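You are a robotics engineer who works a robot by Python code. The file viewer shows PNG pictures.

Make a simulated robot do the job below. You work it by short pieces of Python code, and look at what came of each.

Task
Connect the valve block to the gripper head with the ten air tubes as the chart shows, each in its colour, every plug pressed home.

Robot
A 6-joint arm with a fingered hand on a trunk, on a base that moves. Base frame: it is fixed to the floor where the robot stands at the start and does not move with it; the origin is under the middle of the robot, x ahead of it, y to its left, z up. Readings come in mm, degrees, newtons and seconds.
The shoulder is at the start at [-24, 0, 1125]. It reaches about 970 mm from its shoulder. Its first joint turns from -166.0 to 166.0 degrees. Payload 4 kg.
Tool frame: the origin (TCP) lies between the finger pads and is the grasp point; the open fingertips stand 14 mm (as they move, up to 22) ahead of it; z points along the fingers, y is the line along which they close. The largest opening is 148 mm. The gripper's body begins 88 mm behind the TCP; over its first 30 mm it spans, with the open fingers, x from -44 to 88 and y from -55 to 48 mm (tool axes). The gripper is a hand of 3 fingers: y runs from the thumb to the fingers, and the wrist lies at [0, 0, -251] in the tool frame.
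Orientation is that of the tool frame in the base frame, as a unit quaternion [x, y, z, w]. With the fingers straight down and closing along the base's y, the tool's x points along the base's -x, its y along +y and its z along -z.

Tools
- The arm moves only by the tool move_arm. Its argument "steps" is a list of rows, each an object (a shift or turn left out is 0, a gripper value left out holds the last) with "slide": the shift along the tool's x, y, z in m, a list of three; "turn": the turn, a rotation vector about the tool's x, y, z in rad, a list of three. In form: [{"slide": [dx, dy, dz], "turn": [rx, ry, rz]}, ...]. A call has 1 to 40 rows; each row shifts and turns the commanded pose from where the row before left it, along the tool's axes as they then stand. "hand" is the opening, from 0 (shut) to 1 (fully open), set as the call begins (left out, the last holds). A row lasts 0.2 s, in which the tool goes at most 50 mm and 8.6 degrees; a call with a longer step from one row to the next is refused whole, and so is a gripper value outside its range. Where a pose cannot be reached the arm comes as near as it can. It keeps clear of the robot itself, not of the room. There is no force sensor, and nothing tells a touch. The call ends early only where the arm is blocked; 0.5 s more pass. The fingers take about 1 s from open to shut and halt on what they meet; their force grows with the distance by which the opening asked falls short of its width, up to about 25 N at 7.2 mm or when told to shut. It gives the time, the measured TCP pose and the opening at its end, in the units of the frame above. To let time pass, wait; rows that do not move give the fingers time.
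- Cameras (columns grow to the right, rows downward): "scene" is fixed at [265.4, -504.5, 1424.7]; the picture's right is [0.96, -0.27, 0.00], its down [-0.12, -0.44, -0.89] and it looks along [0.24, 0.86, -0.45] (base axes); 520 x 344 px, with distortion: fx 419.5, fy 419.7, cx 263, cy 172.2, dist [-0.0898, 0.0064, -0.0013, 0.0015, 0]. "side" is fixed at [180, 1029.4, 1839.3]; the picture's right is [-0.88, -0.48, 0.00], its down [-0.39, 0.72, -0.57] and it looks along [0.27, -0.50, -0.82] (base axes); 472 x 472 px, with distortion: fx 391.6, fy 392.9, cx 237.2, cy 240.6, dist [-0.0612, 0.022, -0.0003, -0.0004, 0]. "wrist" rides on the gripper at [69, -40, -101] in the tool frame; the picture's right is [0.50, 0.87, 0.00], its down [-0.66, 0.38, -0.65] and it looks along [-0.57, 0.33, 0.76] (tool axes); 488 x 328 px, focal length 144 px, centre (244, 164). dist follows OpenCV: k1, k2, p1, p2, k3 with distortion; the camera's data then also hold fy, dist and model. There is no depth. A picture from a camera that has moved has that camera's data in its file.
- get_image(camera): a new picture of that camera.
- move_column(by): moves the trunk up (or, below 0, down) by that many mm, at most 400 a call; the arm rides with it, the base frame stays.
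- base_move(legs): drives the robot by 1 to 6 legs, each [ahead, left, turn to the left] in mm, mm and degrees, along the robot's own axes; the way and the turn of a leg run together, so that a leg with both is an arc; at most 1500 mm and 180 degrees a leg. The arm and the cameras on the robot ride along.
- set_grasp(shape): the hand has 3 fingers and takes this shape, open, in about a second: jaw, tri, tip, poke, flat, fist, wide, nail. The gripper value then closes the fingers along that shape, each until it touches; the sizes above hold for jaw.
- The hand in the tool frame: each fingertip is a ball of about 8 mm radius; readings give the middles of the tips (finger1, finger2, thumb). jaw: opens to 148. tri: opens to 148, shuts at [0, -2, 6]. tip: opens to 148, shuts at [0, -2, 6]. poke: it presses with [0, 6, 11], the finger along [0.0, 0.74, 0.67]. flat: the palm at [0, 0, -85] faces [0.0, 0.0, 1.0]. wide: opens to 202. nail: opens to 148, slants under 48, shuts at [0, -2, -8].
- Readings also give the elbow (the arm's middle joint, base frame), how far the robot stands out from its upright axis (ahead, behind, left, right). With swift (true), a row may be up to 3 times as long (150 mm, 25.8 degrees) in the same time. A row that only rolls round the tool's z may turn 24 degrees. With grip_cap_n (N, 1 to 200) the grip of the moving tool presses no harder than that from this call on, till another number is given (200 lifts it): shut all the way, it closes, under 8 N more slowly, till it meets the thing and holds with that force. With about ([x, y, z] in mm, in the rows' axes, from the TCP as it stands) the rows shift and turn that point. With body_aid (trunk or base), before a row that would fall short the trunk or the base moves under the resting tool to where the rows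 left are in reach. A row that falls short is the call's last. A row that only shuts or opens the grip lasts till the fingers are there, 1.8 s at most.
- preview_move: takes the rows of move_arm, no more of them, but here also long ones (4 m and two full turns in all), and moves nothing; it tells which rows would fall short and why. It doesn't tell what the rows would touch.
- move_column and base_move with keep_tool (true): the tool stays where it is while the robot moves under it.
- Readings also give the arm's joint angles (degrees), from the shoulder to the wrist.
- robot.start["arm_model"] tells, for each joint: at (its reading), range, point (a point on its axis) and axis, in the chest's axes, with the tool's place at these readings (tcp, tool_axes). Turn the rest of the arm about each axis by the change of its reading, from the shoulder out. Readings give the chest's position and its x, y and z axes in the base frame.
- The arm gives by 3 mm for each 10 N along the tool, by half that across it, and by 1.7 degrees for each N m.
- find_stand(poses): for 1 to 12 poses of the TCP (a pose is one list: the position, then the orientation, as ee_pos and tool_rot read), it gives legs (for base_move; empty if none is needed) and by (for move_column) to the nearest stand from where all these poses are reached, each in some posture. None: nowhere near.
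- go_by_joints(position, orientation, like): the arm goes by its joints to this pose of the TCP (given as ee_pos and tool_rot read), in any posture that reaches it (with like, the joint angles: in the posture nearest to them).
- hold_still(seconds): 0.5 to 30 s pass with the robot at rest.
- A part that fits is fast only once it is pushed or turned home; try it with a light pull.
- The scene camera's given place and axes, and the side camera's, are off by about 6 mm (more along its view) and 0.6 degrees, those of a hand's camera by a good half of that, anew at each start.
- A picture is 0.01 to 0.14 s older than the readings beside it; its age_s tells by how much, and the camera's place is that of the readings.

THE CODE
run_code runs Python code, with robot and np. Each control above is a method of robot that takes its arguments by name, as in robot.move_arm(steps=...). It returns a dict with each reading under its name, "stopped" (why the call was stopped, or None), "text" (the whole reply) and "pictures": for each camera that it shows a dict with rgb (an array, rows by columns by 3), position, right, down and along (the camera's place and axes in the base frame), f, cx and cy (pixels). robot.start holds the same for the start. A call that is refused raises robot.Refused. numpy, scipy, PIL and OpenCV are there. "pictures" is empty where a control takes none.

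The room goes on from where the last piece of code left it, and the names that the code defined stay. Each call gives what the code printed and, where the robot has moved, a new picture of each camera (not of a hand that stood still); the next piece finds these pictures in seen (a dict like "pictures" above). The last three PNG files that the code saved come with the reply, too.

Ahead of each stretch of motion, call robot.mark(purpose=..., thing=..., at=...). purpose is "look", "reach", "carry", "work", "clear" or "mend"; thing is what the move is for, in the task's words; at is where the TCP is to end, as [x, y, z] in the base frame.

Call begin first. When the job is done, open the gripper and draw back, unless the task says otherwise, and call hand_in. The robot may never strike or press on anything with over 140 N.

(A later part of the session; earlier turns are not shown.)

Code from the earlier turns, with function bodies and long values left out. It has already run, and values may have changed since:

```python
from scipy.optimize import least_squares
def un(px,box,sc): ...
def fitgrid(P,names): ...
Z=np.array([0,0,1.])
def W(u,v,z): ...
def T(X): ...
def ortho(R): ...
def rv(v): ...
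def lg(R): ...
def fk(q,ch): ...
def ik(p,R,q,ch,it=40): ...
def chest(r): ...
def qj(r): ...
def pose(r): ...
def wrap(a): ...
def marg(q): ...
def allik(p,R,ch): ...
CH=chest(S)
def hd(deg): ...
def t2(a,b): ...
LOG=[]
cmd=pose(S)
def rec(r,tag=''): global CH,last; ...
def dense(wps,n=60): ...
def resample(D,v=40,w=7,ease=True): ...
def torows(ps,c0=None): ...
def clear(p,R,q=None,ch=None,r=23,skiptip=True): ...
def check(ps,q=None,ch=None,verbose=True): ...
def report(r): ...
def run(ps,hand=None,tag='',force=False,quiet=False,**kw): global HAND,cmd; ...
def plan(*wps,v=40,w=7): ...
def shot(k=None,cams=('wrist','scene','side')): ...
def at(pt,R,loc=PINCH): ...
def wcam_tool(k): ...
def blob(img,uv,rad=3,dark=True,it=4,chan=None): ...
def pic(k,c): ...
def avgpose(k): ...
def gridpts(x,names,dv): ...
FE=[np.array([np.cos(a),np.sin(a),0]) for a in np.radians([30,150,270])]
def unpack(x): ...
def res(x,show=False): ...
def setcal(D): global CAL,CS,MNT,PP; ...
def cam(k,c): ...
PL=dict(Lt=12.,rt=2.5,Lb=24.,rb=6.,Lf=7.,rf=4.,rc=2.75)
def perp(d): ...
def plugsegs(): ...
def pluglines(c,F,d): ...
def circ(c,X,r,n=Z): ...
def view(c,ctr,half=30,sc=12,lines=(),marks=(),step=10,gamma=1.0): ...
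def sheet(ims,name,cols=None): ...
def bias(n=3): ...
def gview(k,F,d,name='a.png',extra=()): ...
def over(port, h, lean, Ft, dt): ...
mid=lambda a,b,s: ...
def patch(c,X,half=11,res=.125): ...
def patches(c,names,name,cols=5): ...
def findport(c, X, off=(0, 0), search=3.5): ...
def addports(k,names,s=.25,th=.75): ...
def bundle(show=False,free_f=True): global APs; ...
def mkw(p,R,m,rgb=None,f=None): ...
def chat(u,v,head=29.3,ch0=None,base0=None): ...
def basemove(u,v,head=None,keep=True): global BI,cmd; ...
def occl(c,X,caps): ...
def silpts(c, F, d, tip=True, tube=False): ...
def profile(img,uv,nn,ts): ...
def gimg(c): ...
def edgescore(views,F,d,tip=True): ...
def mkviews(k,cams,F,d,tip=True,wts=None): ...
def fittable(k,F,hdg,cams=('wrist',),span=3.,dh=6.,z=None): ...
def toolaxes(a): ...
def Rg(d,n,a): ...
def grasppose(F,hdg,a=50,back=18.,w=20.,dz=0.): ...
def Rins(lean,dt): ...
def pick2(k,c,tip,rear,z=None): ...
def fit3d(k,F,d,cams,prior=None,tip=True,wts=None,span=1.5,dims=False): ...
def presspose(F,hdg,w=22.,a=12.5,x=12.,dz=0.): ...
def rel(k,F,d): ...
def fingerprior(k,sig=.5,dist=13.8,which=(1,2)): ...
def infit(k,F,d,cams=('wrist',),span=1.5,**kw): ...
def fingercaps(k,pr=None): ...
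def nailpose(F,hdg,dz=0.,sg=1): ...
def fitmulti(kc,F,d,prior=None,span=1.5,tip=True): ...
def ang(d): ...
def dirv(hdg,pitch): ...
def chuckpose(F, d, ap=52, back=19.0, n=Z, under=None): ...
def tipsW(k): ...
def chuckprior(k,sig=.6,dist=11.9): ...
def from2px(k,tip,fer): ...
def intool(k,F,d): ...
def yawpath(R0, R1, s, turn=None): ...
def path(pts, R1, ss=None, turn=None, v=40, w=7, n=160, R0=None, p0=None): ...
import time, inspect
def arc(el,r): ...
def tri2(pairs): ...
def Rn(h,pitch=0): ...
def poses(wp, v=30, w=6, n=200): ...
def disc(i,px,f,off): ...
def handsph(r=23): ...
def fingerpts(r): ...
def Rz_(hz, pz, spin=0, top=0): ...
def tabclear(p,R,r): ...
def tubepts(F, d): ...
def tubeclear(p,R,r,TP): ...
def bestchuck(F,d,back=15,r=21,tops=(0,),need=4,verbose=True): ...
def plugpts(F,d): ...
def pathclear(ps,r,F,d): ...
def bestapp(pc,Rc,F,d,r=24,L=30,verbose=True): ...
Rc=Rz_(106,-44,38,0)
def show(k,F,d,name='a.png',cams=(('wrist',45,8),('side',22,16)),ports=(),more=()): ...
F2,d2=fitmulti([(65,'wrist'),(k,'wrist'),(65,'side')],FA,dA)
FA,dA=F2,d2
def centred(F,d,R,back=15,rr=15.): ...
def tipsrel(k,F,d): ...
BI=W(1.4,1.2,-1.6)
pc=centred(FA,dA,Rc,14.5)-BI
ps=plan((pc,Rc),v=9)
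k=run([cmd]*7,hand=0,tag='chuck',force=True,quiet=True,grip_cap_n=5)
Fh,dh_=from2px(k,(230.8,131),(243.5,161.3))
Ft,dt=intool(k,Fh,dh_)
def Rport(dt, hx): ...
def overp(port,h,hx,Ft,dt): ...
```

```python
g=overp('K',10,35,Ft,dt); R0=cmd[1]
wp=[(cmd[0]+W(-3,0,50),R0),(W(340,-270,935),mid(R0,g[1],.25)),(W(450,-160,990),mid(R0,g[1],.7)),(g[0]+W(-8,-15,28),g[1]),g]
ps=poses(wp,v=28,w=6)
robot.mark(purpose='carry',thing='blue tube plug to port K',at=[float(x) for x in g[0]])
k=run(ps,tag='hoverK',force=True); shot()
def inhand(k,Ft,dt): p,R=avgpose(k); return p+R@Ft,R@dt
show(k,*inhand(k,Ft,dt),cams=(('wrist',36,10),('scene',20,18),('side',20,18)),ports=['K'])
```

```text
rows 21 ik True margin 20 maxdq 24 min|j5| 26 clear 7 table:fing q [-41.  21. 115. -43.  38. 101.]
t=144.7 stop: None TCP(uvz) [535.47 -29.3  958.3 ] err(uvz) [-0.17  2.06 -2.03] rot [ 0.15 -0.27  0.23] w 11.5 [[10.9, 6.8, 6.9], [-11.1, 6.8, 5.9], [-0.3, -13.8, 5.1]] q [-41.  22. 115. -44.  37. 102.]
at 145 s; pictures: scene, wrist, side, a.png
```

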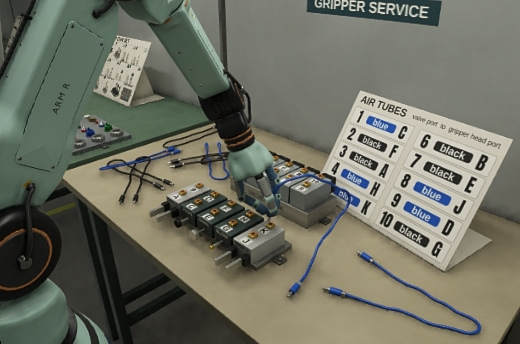

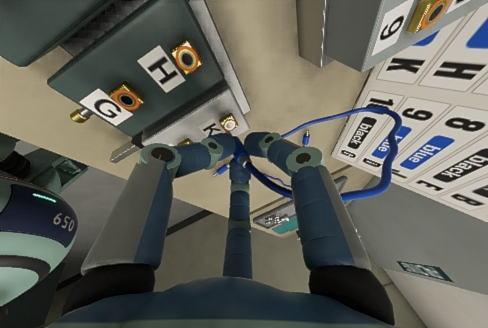

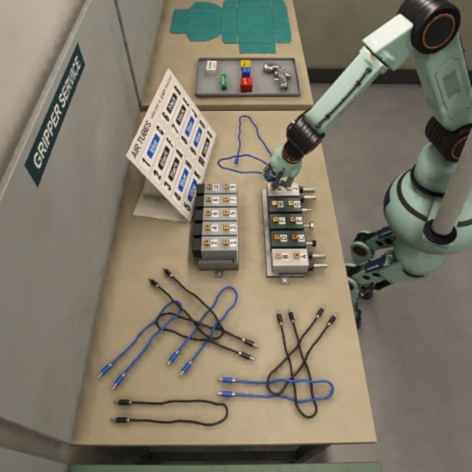

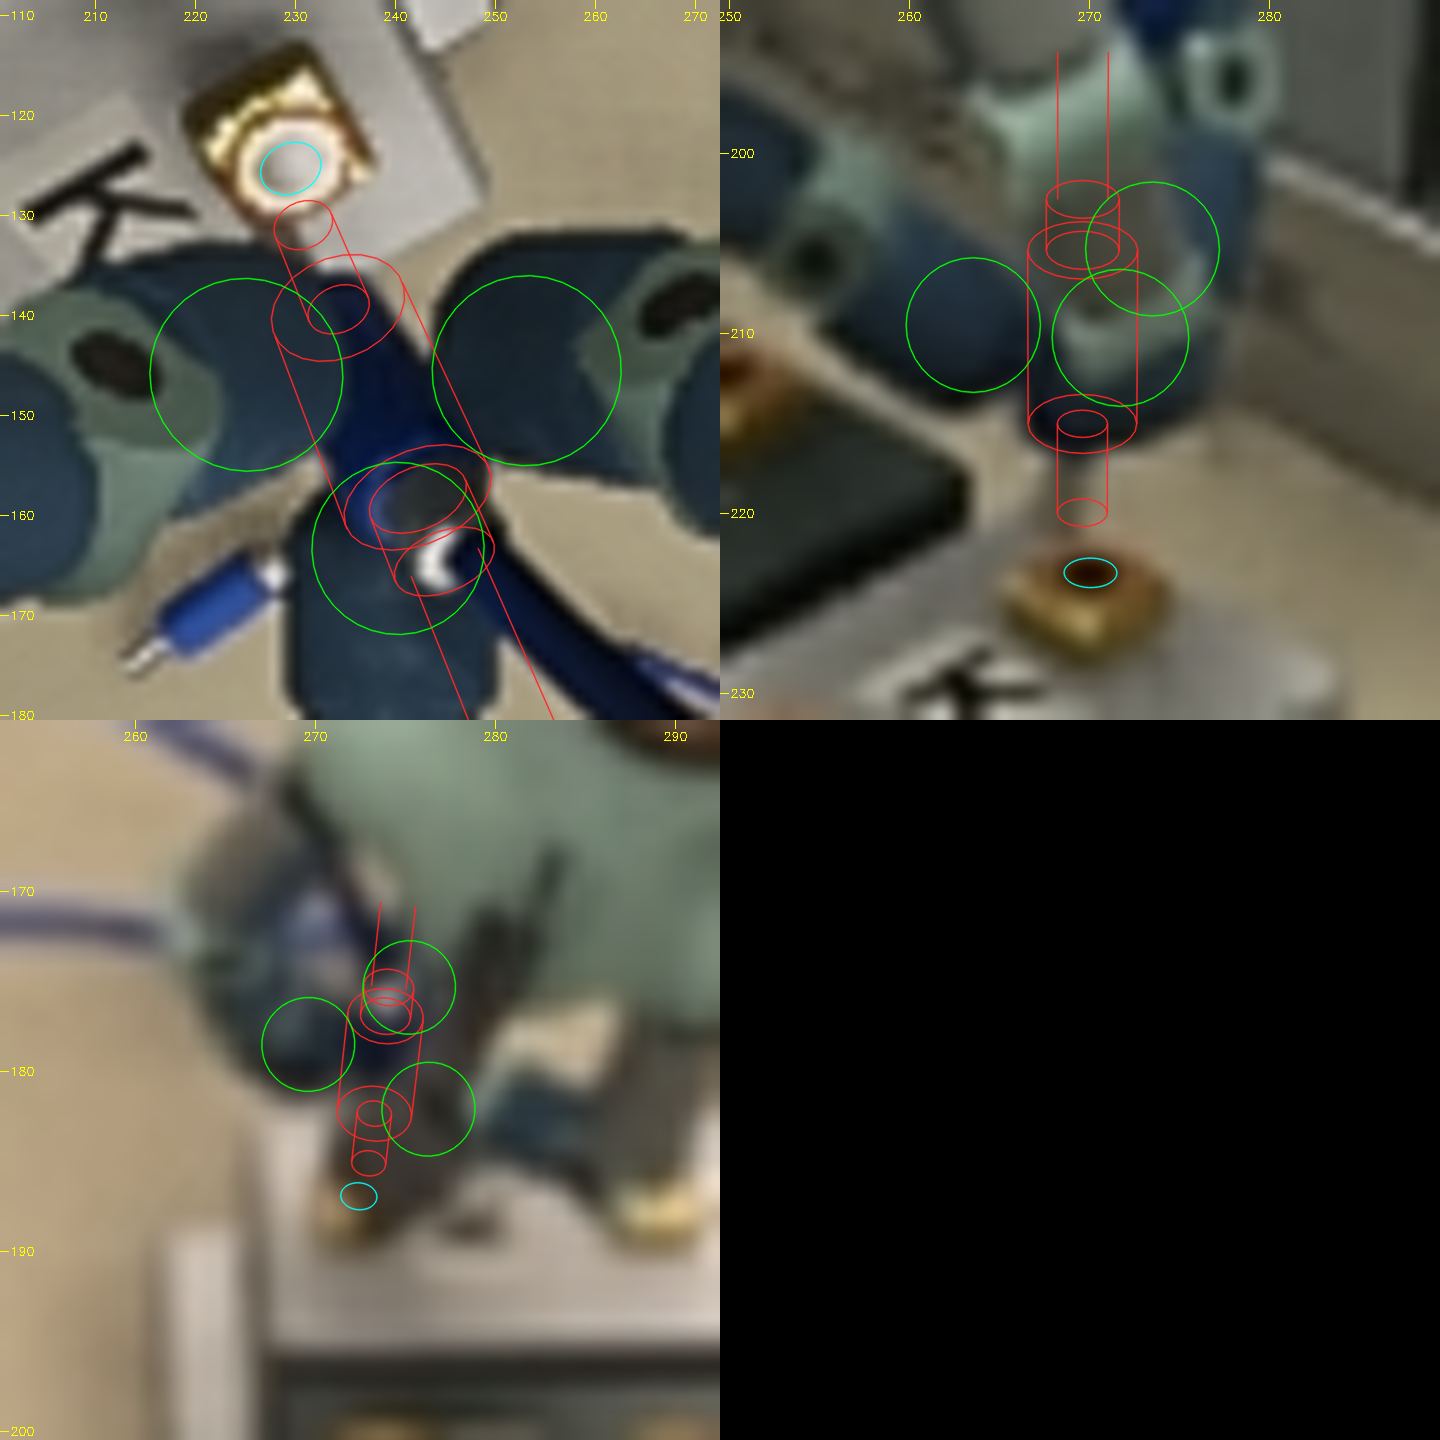

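```python
c=cam(k,'wrist'); s=cam(k,'scene')
sheet([view(c,(238,146),28,16,gamma=.55,step=5),view(s,(270,208),20,22,gamma=.6,step=5)],'a.png')
```

```text
at 145 s; pictures: a.png
```

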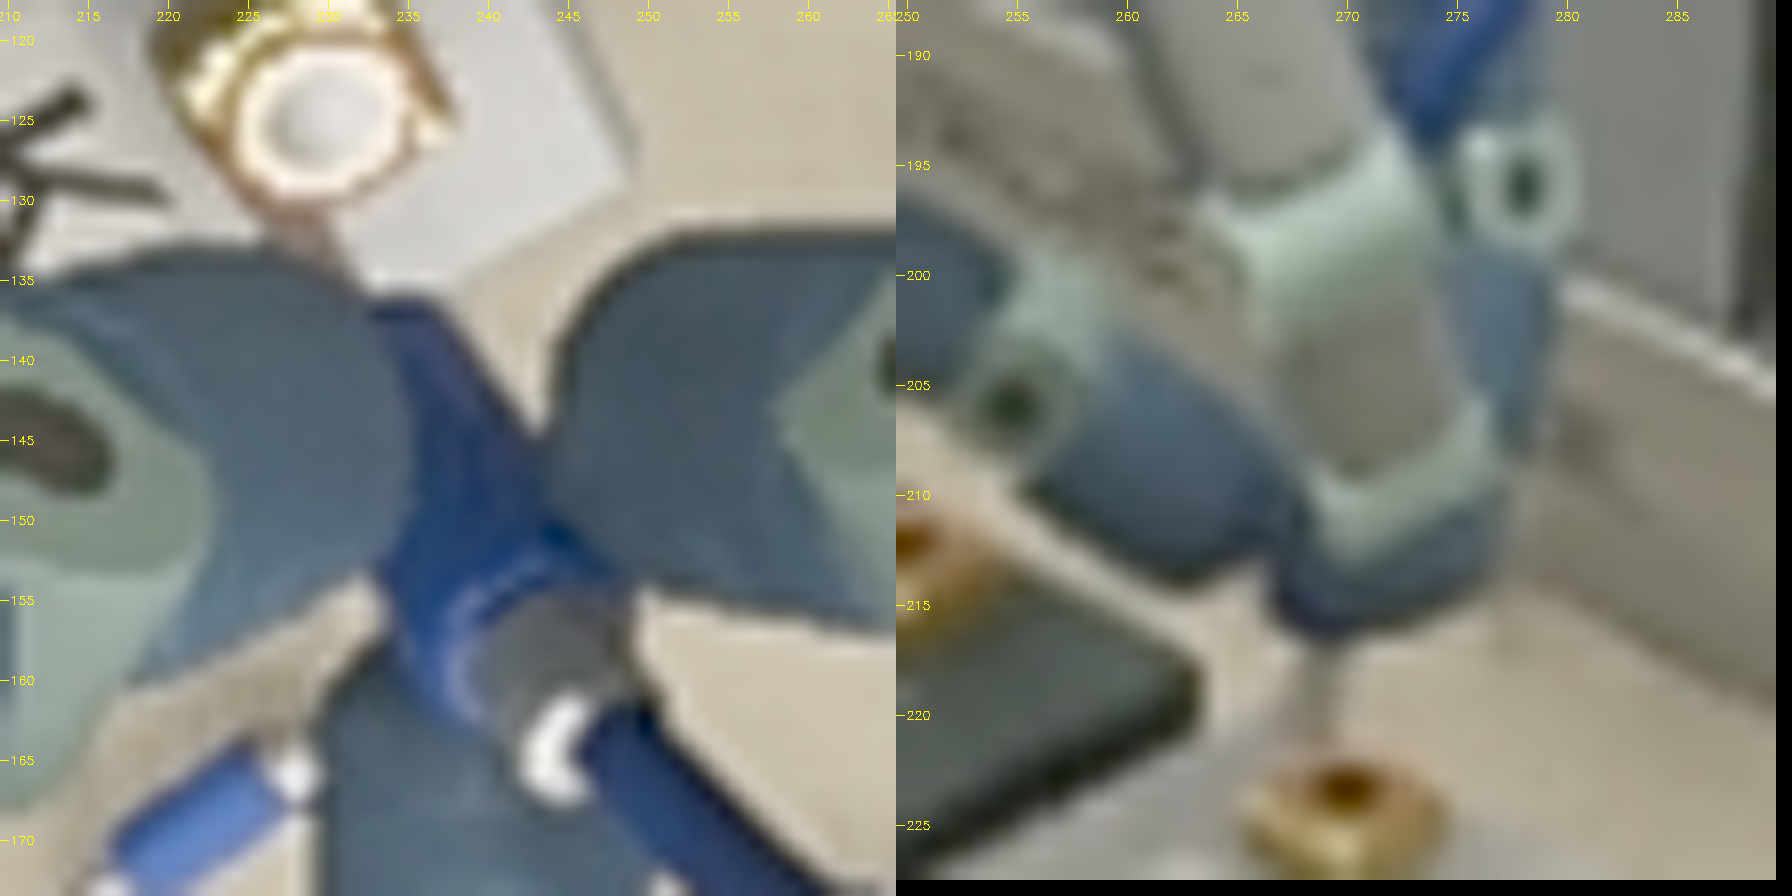

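```python
TT={'tip':12.7,'front':0.,'rear':-24.3,'fer':-27.8,'mid':-12.15,'end':-31.3}
def solvep(k,obs,F,d,fing=True,sf=.7,dist=12.5):
    a,b=perp(d); t=tipsW(k) if fing else None; cs={o[0]:(cam(k,o[0]) if isinstance(o[0],str) else cam(*o[0])) for o in obs}
    def Fd(x):
        dd=d+a*x[3]/20+b*x[4]/20; return F+x[:3],dd/np.linalg.norm(dd)
    def f(x):
        F_,d_=Fd(x); r=[]
        for o in obs:
            sg=o[3] if len(o)>3 else (.5 if o[0]!='scene' else .3)
            r+=list((cs[o[0]].proj(F_+d_*TT[o[1]])-o[2])/np.array(sg))
        if fing:
            q=t-F_; ds=np.linalg.norm(q-np.outer(q@d_,d_),axis=1); r+=list((ds-ds.mean())/sf)+[(ds.mean()-dist)/1.]
        return np.r_[r,x*.03]
    s_=least_squares(f,np.zeros(5)); print('res',s_.fun[:-5].round(1)); return Fd(s_.x)
def vsport(port,F,d):
    e=F+d*PL['Lt']; print('tip end - port (uvz)',T(e-PP[port]).round(1),'tilt uv deg',np.degrees(T(d)[:2]).round(1)); return e
F,d=solvep(k,[('wrist','tip',(227.8,132.3)),('scene','tip',(268.4,220.5),(.25,.6)),('wrist','rear',(243,157.5)),('wrist','fer',(245.2,161.3))],*inhand(k,Ft,dt))
vsport('K',F,d); Ft,dt=intool(k,F,d); tipsrel(k,F,d)
show(k,F,d,cams=(('wrist',30,14),('scene',20,21)),ports=['K'])
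```

```text
res [ 0.  -0.  -0.1 -0.3  0.4  0.9 -0.5 -0.9 -0.  -0.1  0.1  0.2]
tip end - port (uvz) [-4.2  1.   9.2] tilt uv deg [-6.   1.2]
in tool F [-1.39 -7.37 21.05] d [-0.07 -0.44  0.9 ] a' 64 az -99
tips: dist to axis [12.7 12.6 12.8] along [-19.8 -19.1 -11.5]
at 145 s; pictures: a.png
```

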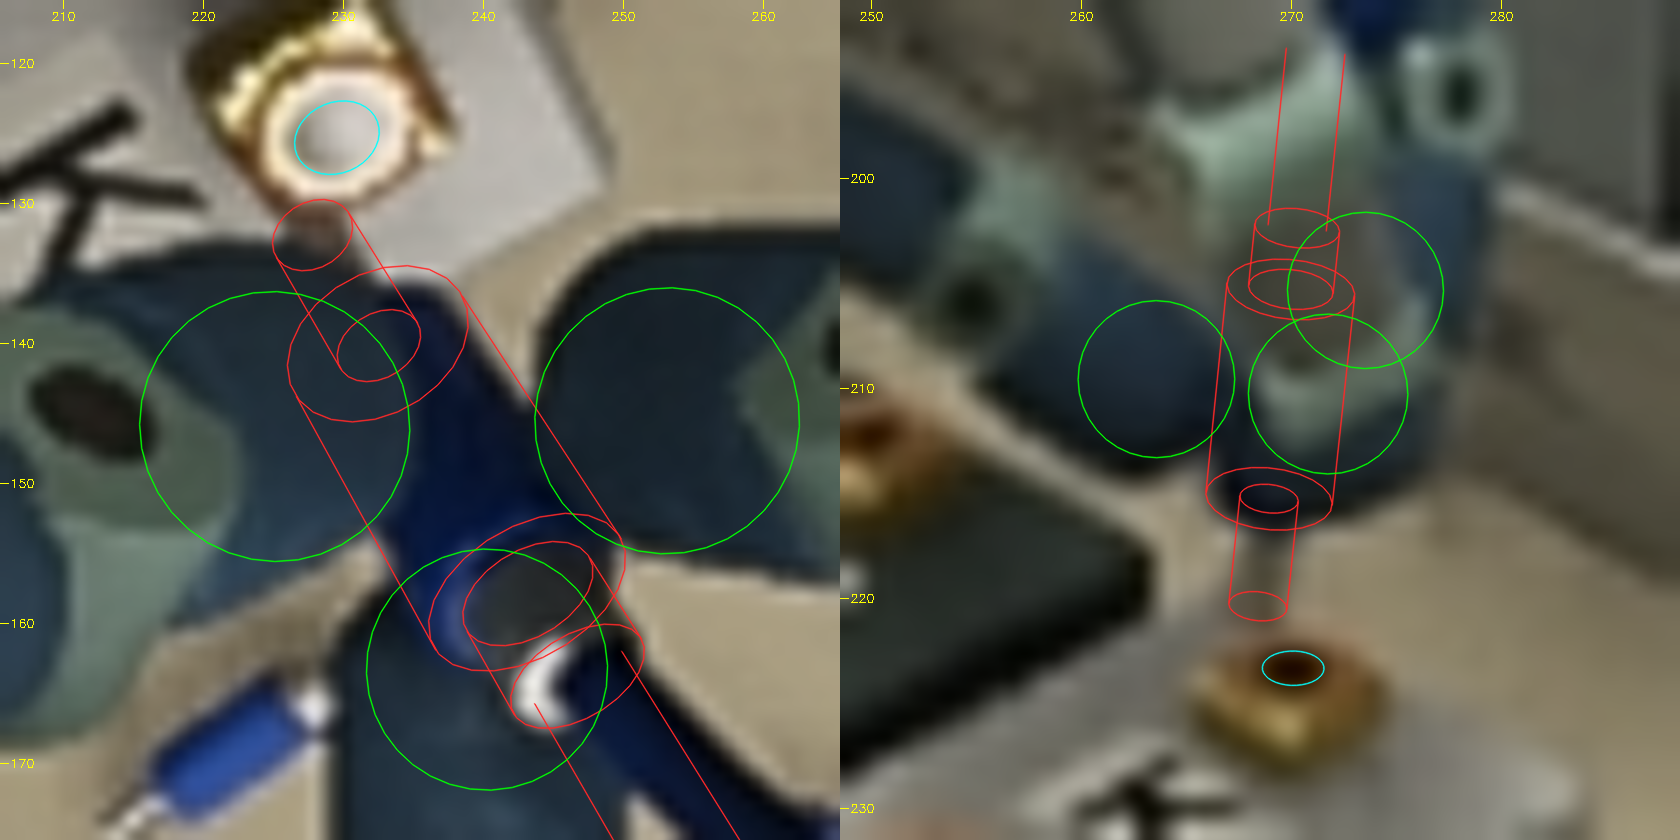

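```python
def align(port,F,d,h,gain=1.,base=None):
    p,R=base or cmd; e=F+d*PL['Lt']; ax=np.cross(d,-Z); Q=rv(ax*gain)
    return (PP[port]+Z*h+Q@(p-e),Q@R)
g=align('K',F,d,2.5)
robot.mark(purpose='work',thing='blue tube plug into port K',at=[float(x) for x in g[0]-Z*15])
k=run(plan(g,v=5,w=3),tag='alignK',force=True); shot()
F,d=inhand(k,Ft,dt); vsport('K',F,d)
def show2(k,F,d,port,name='a.png',gam=.6):
    ims=[]
    for c_,h,s_ in (('wrist',28,12),('scene',16,21)):
        cc=cam(k,c_); ctr=cc.proj(F-d*6)
        ims+=[view(cc,ctr,h,s_,pluglines(cc,F,d)+[(circ(cc,PP[port],3.2),(0,255,255))],gamma=gam,step=5),view(cc,ctr,h,s_,gamma=gam,step=5)]
    sheet(ims,name,2)
show2(k,F,d,'K')
```

```text
rows 4 ik True margin 27 maxdq 7 min|j5| 33 clear 41 head:fing q [-42.  21. 120. -57.  33. 117.]
t=146.2 stop: None TCP(uvz) [537.01 -29.82 951.5 ] err(uvz) [ 1.12  1.79 -2.15] rot [-0.06 -0.18  0.18] w 11.4 [[10.9, 6.8, 6.9], [-11.1, 6.8, 5.9], [-0.3, -13.8, 5.1]] q [-42.  21. 120. -58.  33. 118.]
tip end - port (uvz) [ 0.8 -0.3  2.8] tilt uv deg [ 0. -0.]
at 146 s; pictures: scene, wrist, side, a.png
```

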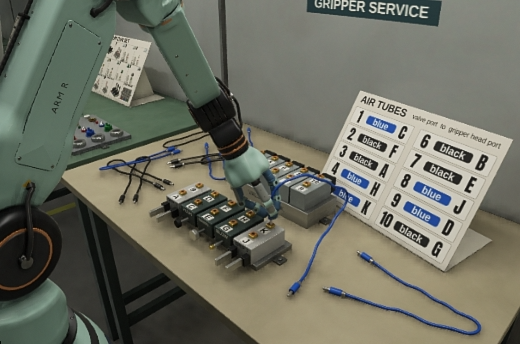

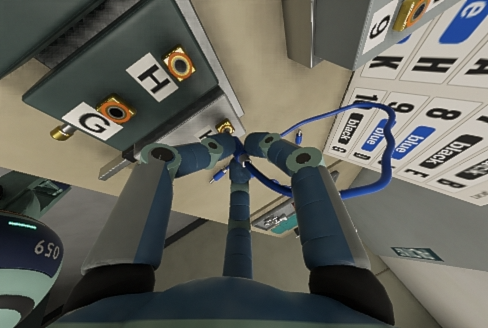

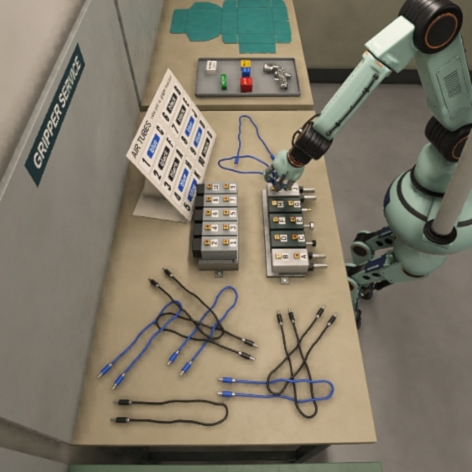

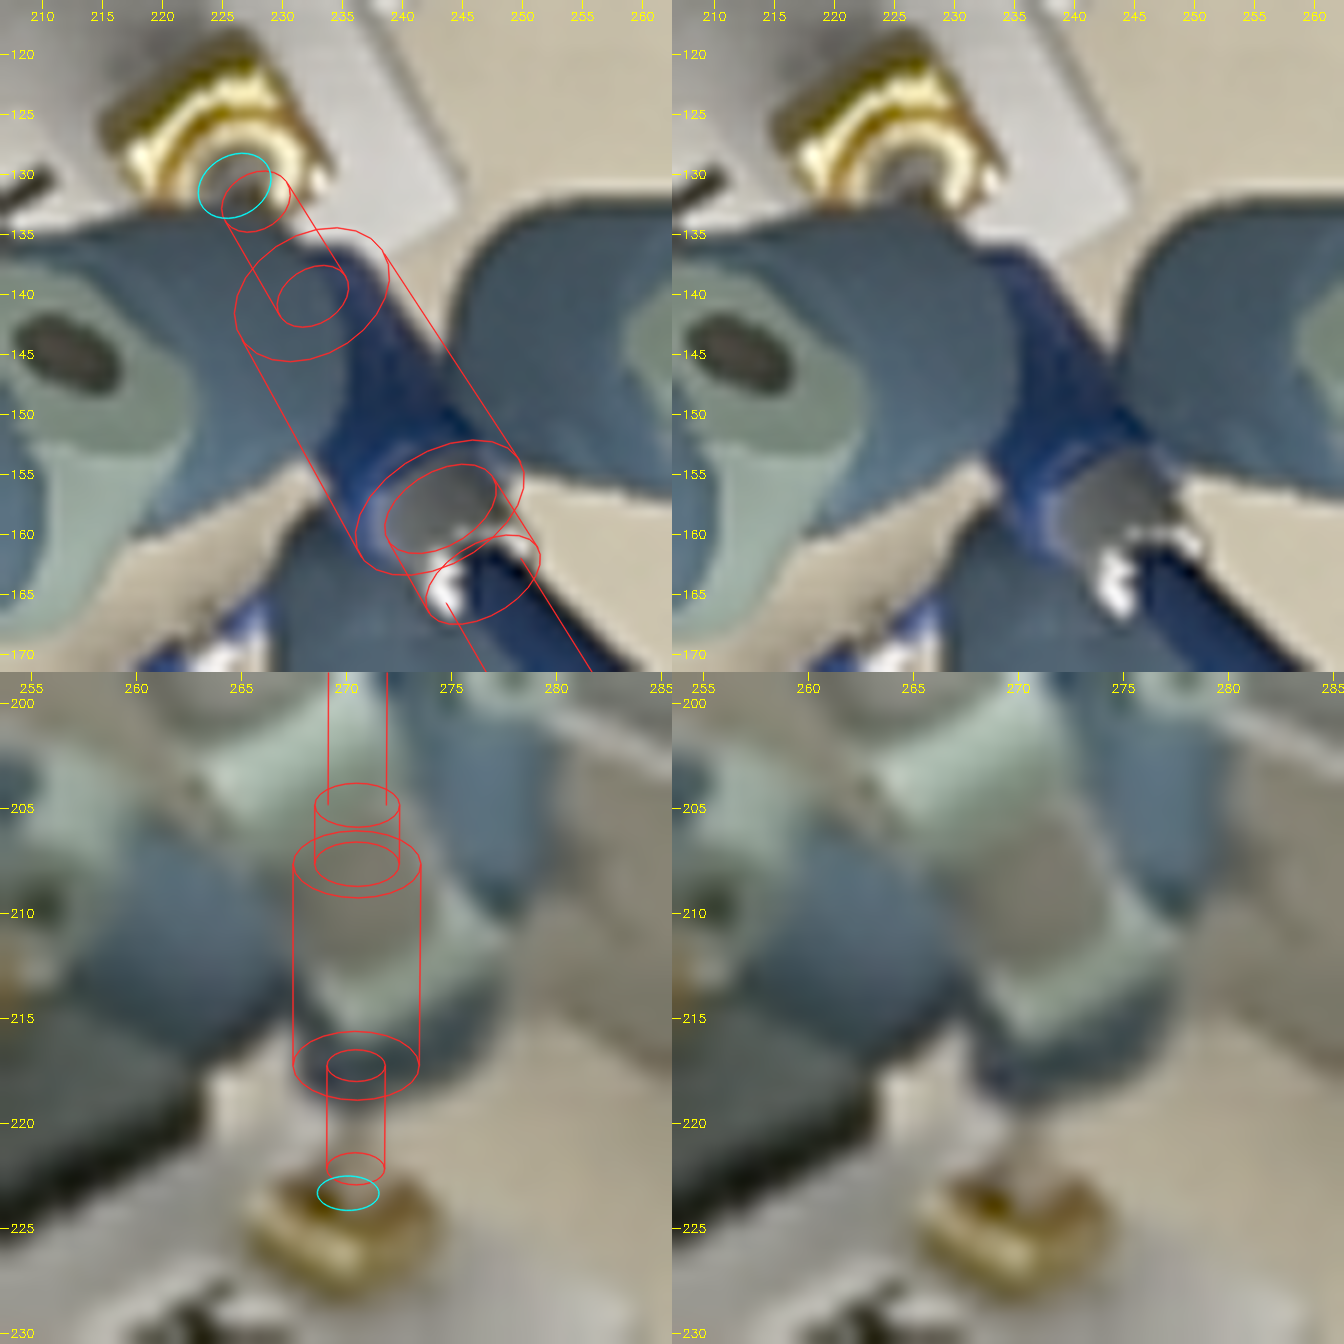

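```python
p,R=cmd; p1=p+W(-0.8,0.4,0)
k=run([(p1-Z*1,R),(p1-Z*3.5,R),(p1-Z*6,R),(p1-Z*8.5,R)],tag='insK',force=True,quiet=True); shot()
F,d=inhand(k,Ft,dt); vsport('K',F,d); show2(k,F,d,'K')
```

```text
t=150.6 stop: None TCP(uvz) [535.1  -28.52 946.1 ] err(uvz) [0.01 2.69 0.95] rot [-0.06 -0.29  0.2 ] w 10.3 [[10.7, 6.3, 7.0], [-9.9, 8.2, 5.5], [0.4, -11.8, 4.2]] q [-42.  22. 120. -60.  32. 119.]
tip end - port (uvz) [-0.6  0.5 -2.3] tilt uv deg [ 0.1 -0.1]
at 151 s; pictures: scene, wrist, side, a.png
```

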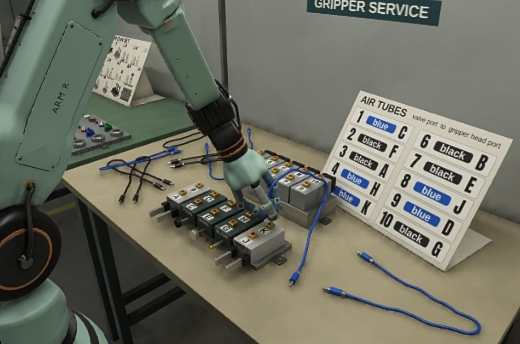

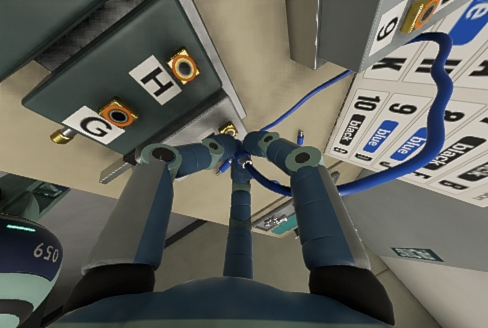

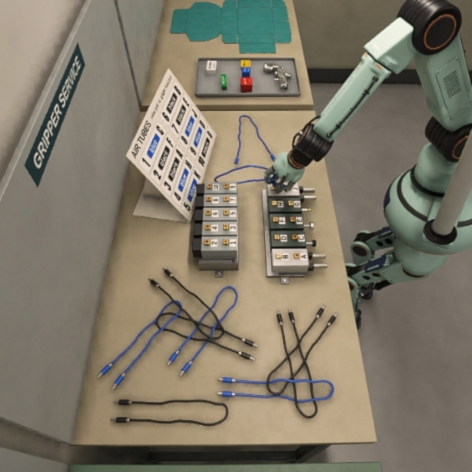

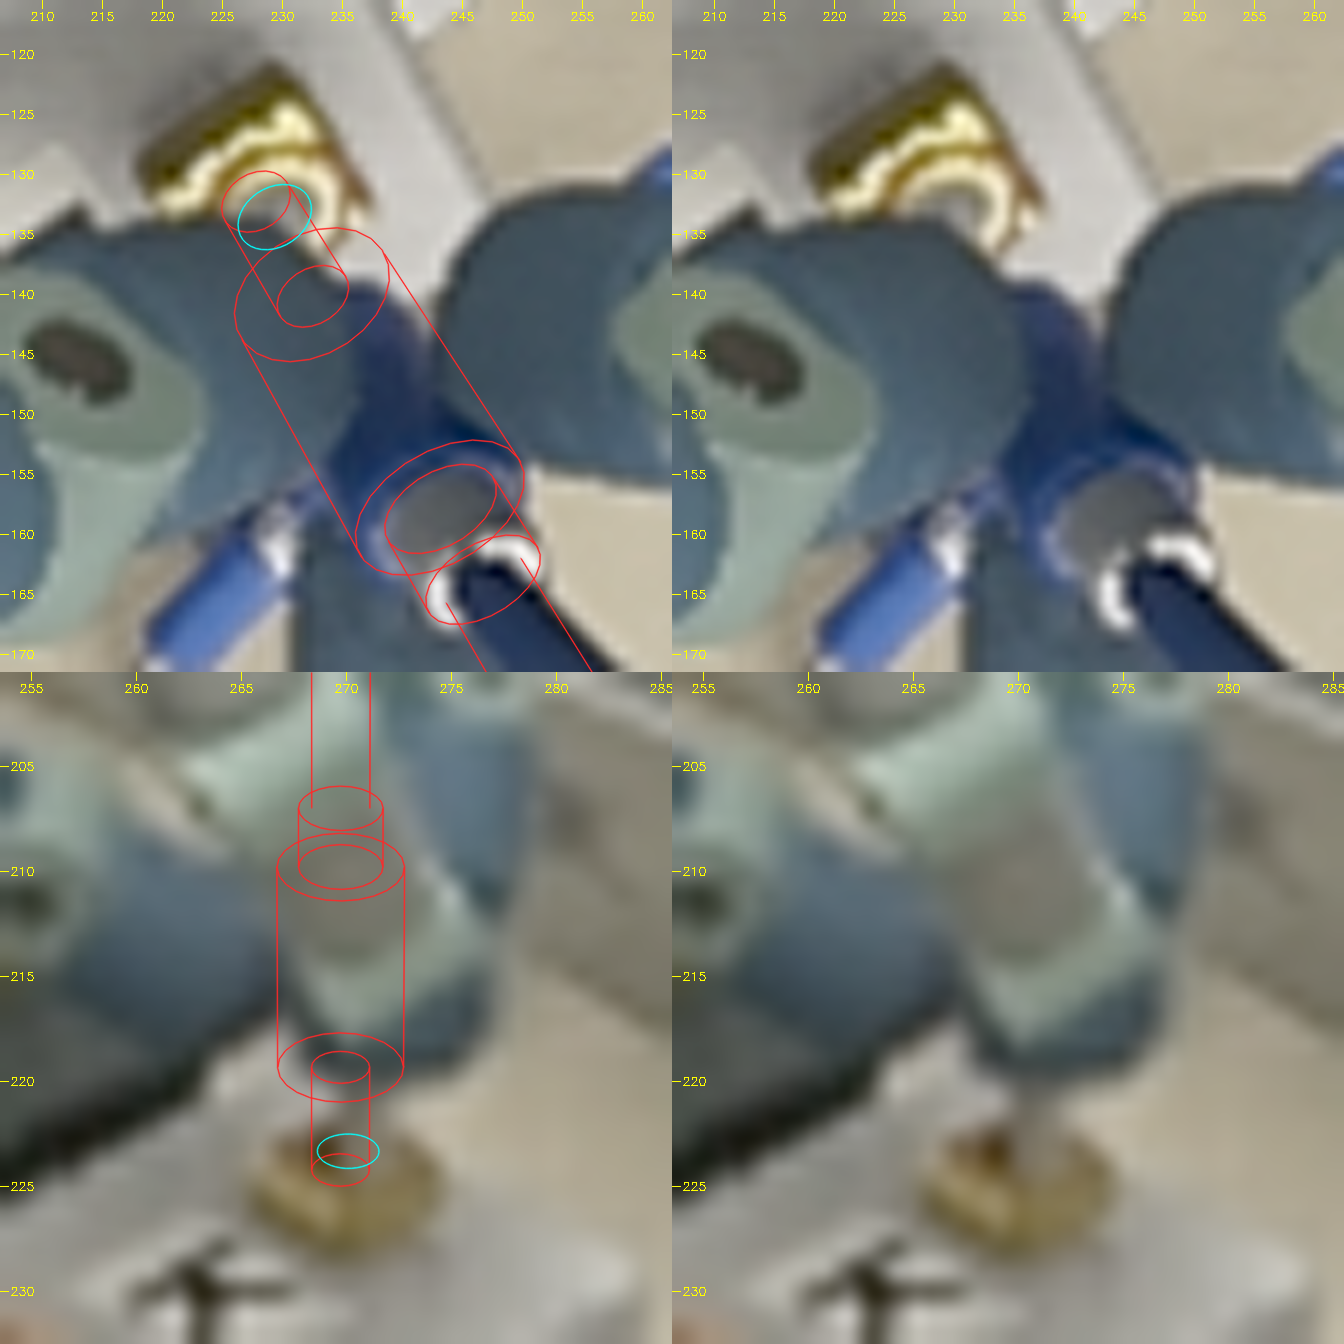

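```python
PL['Lt']=14.; TT['tip']=14.
c=cam(k,'wrist'); s=cam(k,'scene')
F,d=solvep(k,[('scene','tip',(270.7,224.2),(.25,.6)),('wrist','front',(234.7,144.3),.8),('wrist','rear',(243.3,158.8)),('wrist','fer',(245.2,161.8))],F,d)
vsport('K',F,d); intool(k,F,d); tipsrel(k,F,d); show2(k,F,d,'K')
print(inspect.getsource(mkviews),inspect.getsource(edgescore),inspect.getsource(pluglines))
```

```text
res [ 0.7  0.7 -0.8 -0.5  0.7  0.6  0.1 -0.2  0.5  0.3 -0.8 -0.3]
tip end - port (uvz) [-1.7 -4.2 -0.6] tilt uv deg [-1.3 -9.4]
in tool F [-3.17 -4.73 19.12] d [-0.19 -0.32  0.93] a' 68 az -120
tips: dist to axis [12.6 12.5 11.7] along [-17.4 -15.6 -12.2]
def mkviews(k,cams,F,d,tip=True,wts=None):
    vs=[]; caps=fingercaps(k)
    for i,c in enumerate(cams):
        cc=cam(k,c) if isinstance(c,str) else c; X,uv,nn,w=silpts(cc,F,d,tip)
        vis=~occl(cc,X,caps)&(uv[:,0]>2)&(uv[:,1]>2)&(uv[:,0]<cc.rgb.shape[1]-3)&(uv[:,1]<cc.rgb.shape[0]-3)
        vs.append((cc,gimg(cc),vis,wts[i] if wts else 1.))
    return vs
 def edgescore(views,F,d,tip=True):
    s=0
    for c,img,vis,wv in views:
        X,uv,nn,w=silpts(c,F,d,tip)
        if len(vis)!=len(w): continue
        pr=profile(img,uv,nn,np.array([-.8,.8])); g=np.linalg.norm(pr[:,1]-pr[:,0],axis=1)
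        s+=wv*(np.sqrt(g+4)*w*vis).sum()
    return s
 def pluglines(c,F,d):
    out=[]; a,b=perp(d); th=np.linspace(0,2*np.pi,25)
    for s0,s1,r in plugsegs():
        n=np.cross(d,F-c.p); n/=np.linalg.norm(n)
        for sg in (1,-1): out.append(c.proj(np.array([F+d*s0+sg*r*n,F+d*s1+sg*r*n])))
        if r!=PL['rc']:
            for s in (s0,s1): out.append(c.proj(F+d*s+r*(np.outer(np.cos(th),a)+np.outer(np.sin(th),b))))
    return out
at 151 s; pictures: a.png
```

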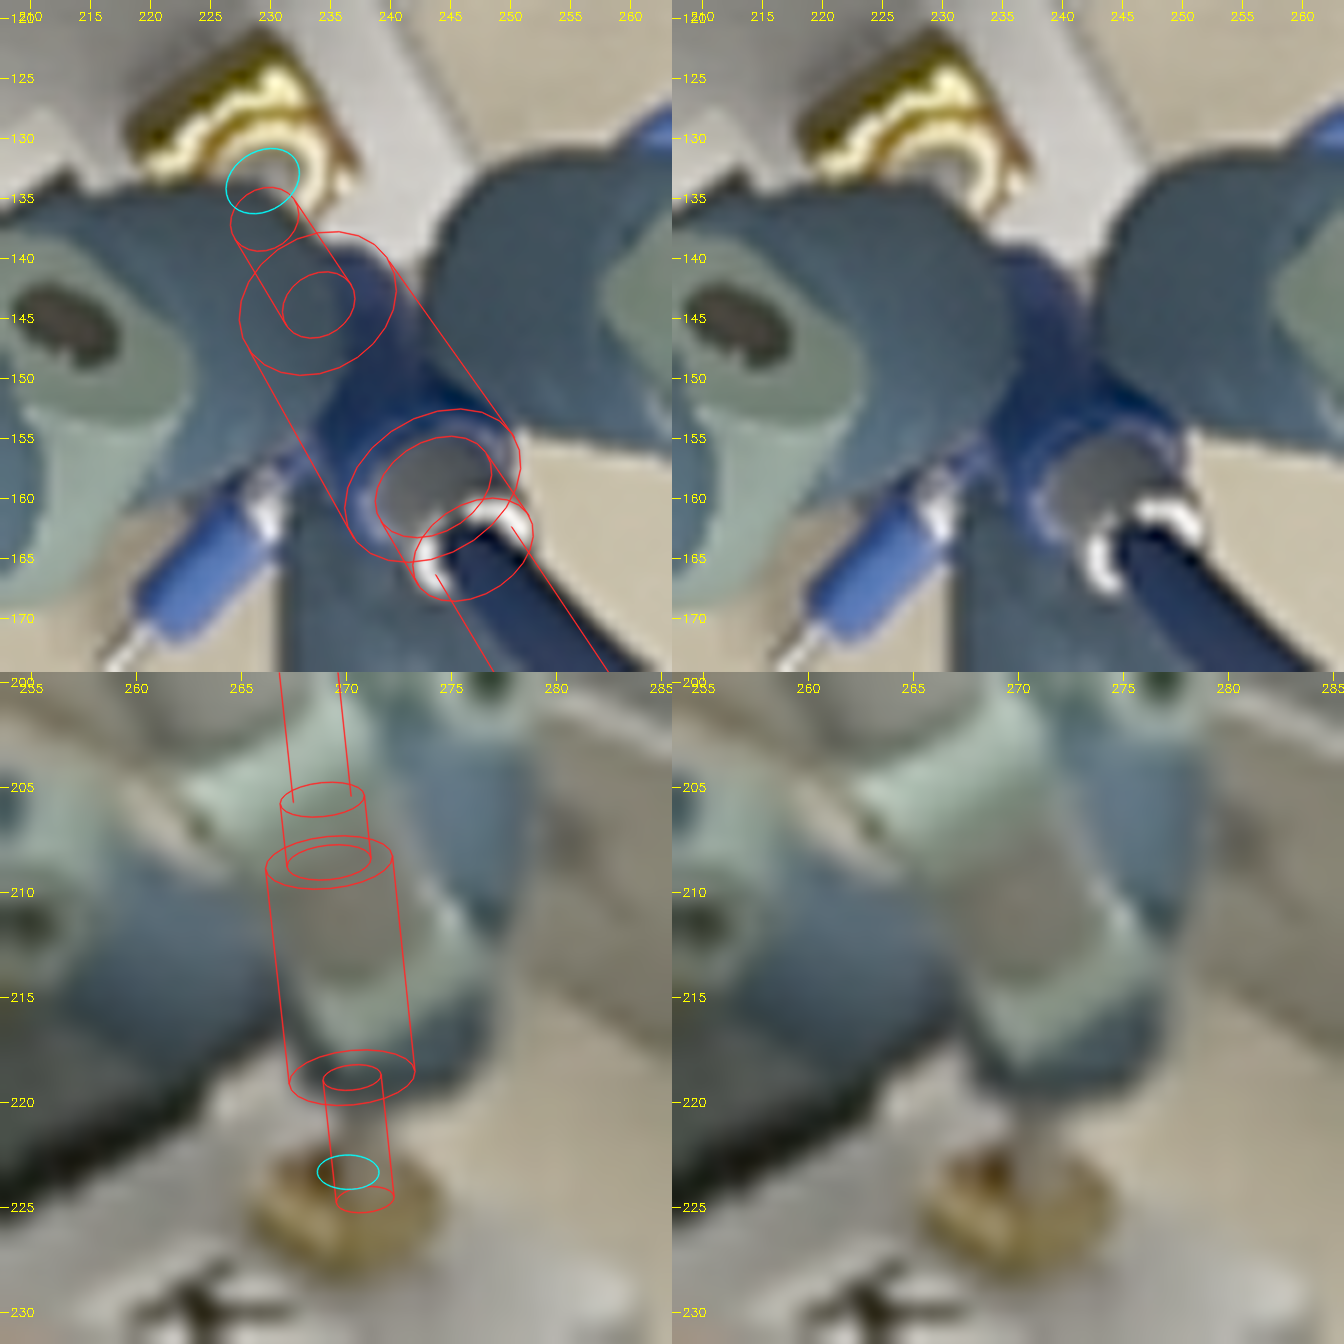

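```python
Ft,dt=intool(k,F,d)
p,R=cmd; g=align('K',F,d,2.,gain=.8,base=(p+W(-.9,.7,3.0),R))
robot.mark(purpose='work',thing='blue tube plug into port K',at=[float(x) for x in g[0]-Z*15])
ps=[(p+Z*3,R),(p+Z*5.5,R)]; ps+=resample(dense([ps[-1],g]),4,3)
k=run(ps,tag='alignK',force=True); shot()
F,d=inhand(k,Ft,dt); vsport('K',F,d); show2(k,F,d,'K')
```

```text
in tool F [-3.17 -4.73 19.12] d [-0.19 -0.32  0.93] a' 68 az -120
rows 7 ik True margin 26 maxdq 2 min|j5| 25 clear 35 head:fing q [-38.  19. 121. -51.  25. 110.]
t=152.5 stop: None TCP(uvz) [535.91 -29.32 950.3 ] err(uvz) [ 0.65  1.65 -0.87] rot [-0.13 -0.01  0.11] w 10.1 [[11.1, 4.7, 7.3], [-11.5, 7.3, 5.8], [0.2, -13.2, 4.3]] q [-38.  19. 121. -51.  25. 111.]
tip end - port (uvz) [-0.8  0.4  2.5] tilt uv deg [-0.6 -1.9]
at 153 s; pictures: scene, wrist, side, a.png
```

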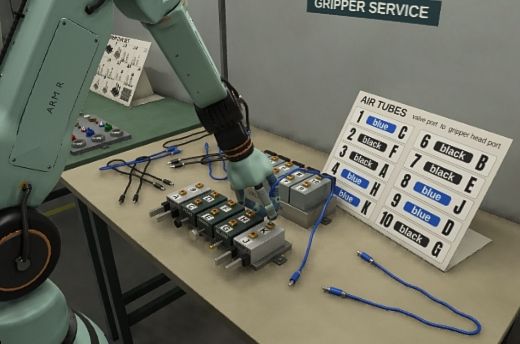

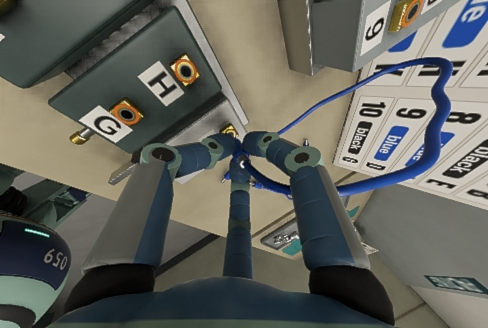

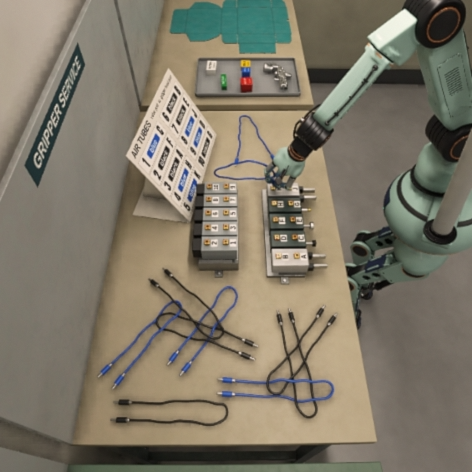

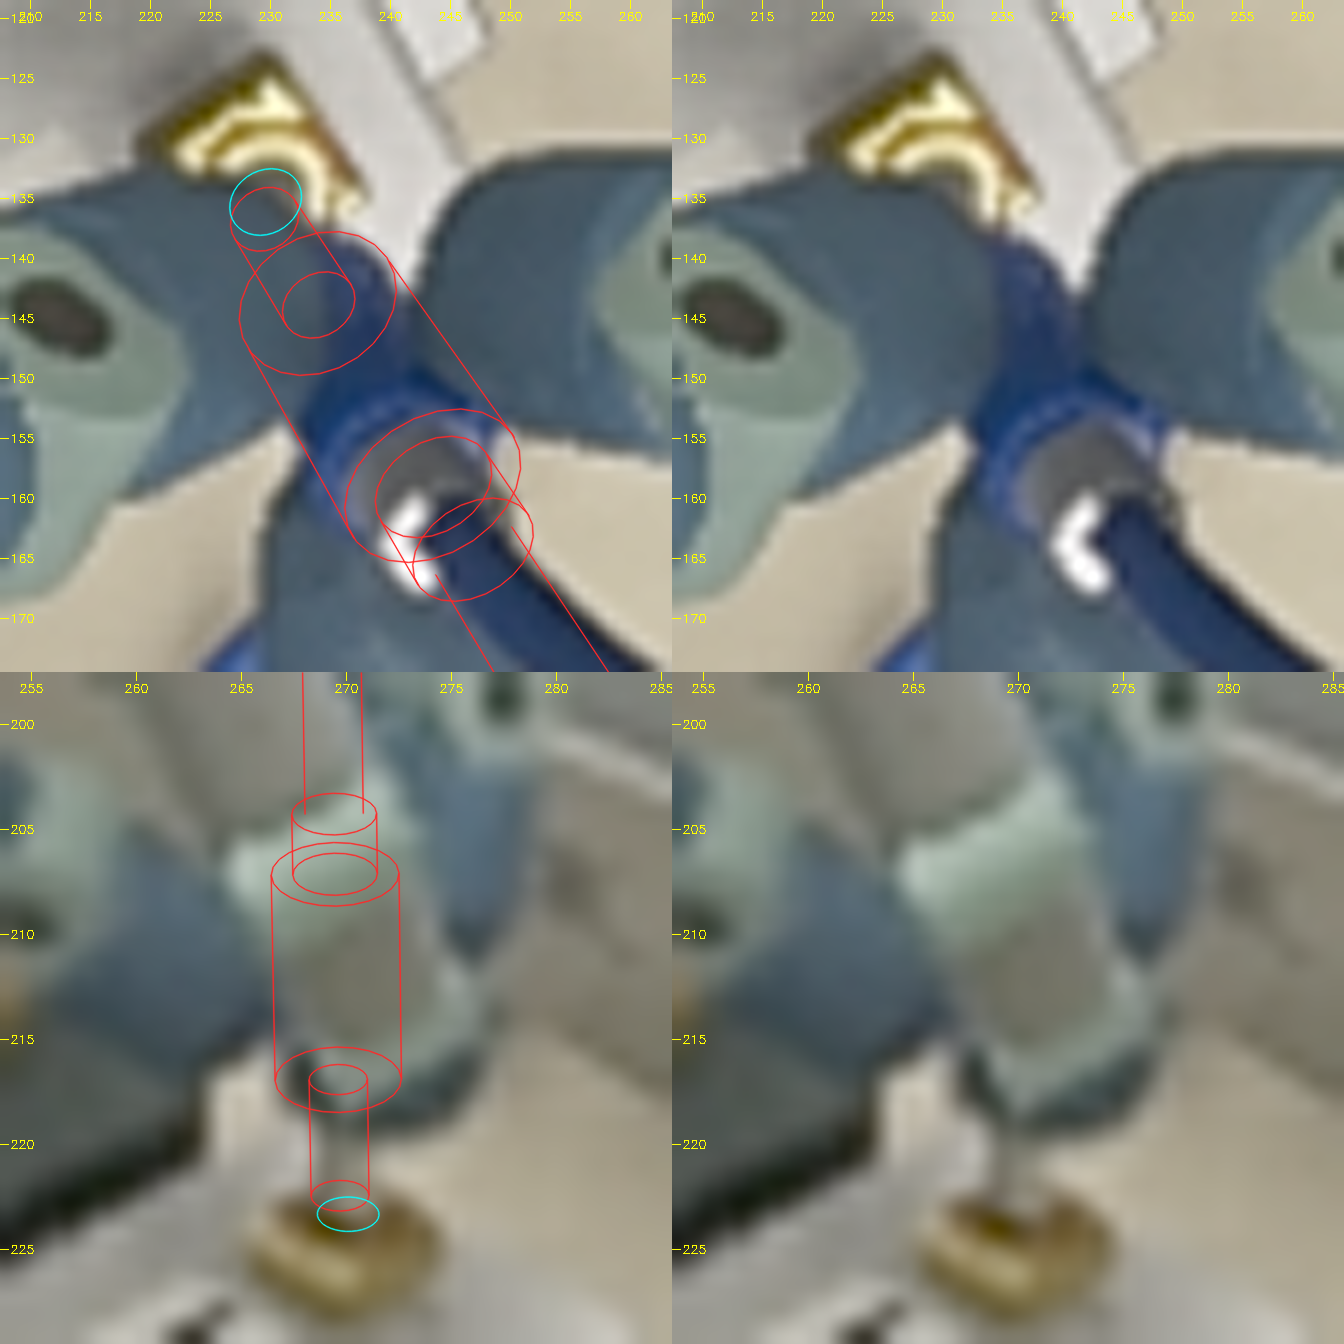

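```python
F,d=solvep(k,[('scene','tip',(270.1,222.8),(.25,.6)),('wrist','front',(233.3,143.8),.7),('wrist','rear',(241.2,157.8)),('wrist','fer',(243,161))],F,d)
vsport('K',F,d); Ft,dt=intool(k,F,d); tipsrel(k,F,d); print(T(avgpose(k)[0]-cmd[0]),[T(avgpose(i)[0]-LOG[i]['cmd'][0]) for i in range(k-3,k)]); show2(k,F,d,'K')
```

```text
res [ 0.   0.7  0.2 -0.3  0.6  0.9 -0.2 -0.6  0.4  0.2 -0.6  0.5]
tip end - port (uvz) [-0.7 -0.9  0.9] tilt uv deg [ 1.2 -4.5]
in tool F [-4.04 -4.97 20.68] d [-0.19 -0.27  0.94] a' 71 az -124
tips: dist to axis [13.2 13.1 12.5] along [-18.1 -16.  -14. ]
[ 0.9   1.57 -1.23] [array([ 0.23,  1.57, -2.64]), array([ 1.32,  1.26, -2.37]), array([0.58, 1.64, 1.1 ])]
at 153 s; pictures: a.png
```

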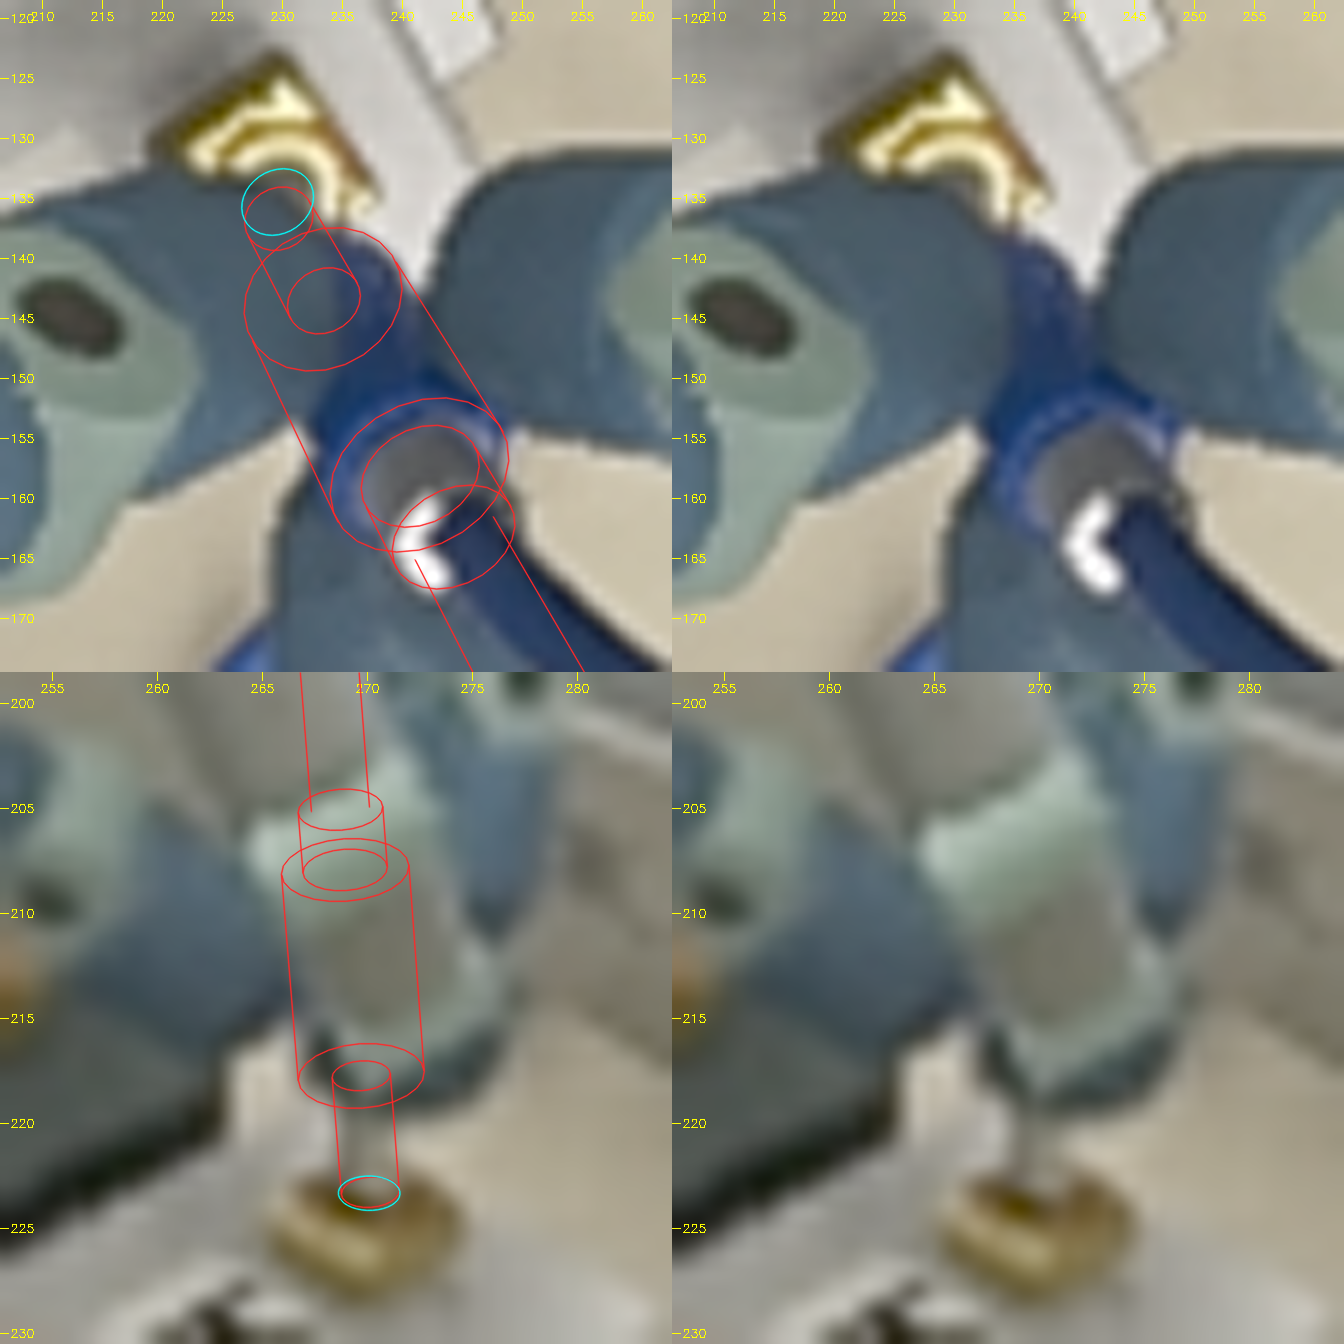

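```python
p,R=cmd; g=align('K',F,d,2.3,gain=.7,base=(p+Z*1.2,R))
ps=[(p+Z*2.5,R),g,g]+[(g[0]-Z*t,g[1]) for t in (2,4,6,7.5)]
k=run(ps,tag='insK',force=True,quiet=True); shot(); print(T(avgpose(k)[0]-cmd[0]))
F,d=inhand(k,Ft,dt); vsport('K',F,d); show2(k,F,d,'K')
```

```text
t=157.9 stop: None TCP(uvz) [537.12 -30.23 946.2 ] err(uvz) [ 0.61  1.98 -0.19] rot [-0.29 -0.17  0.2 ] w 10.1 [[9.8, 5.0, 6.0], [-10.0, 6.2, 6.3], [0.2, -13.2, 4.3]] q [-36.  19. 121. -44.  22. 103.]
[ 0.59  1.28 -0.88]
tip end - port (uvz) [-0.2 -0.5 -3.7] tilt uv deg [ 0.4 -1.5]
at 158 s; pictures: scene, wrist, side, a.png
```

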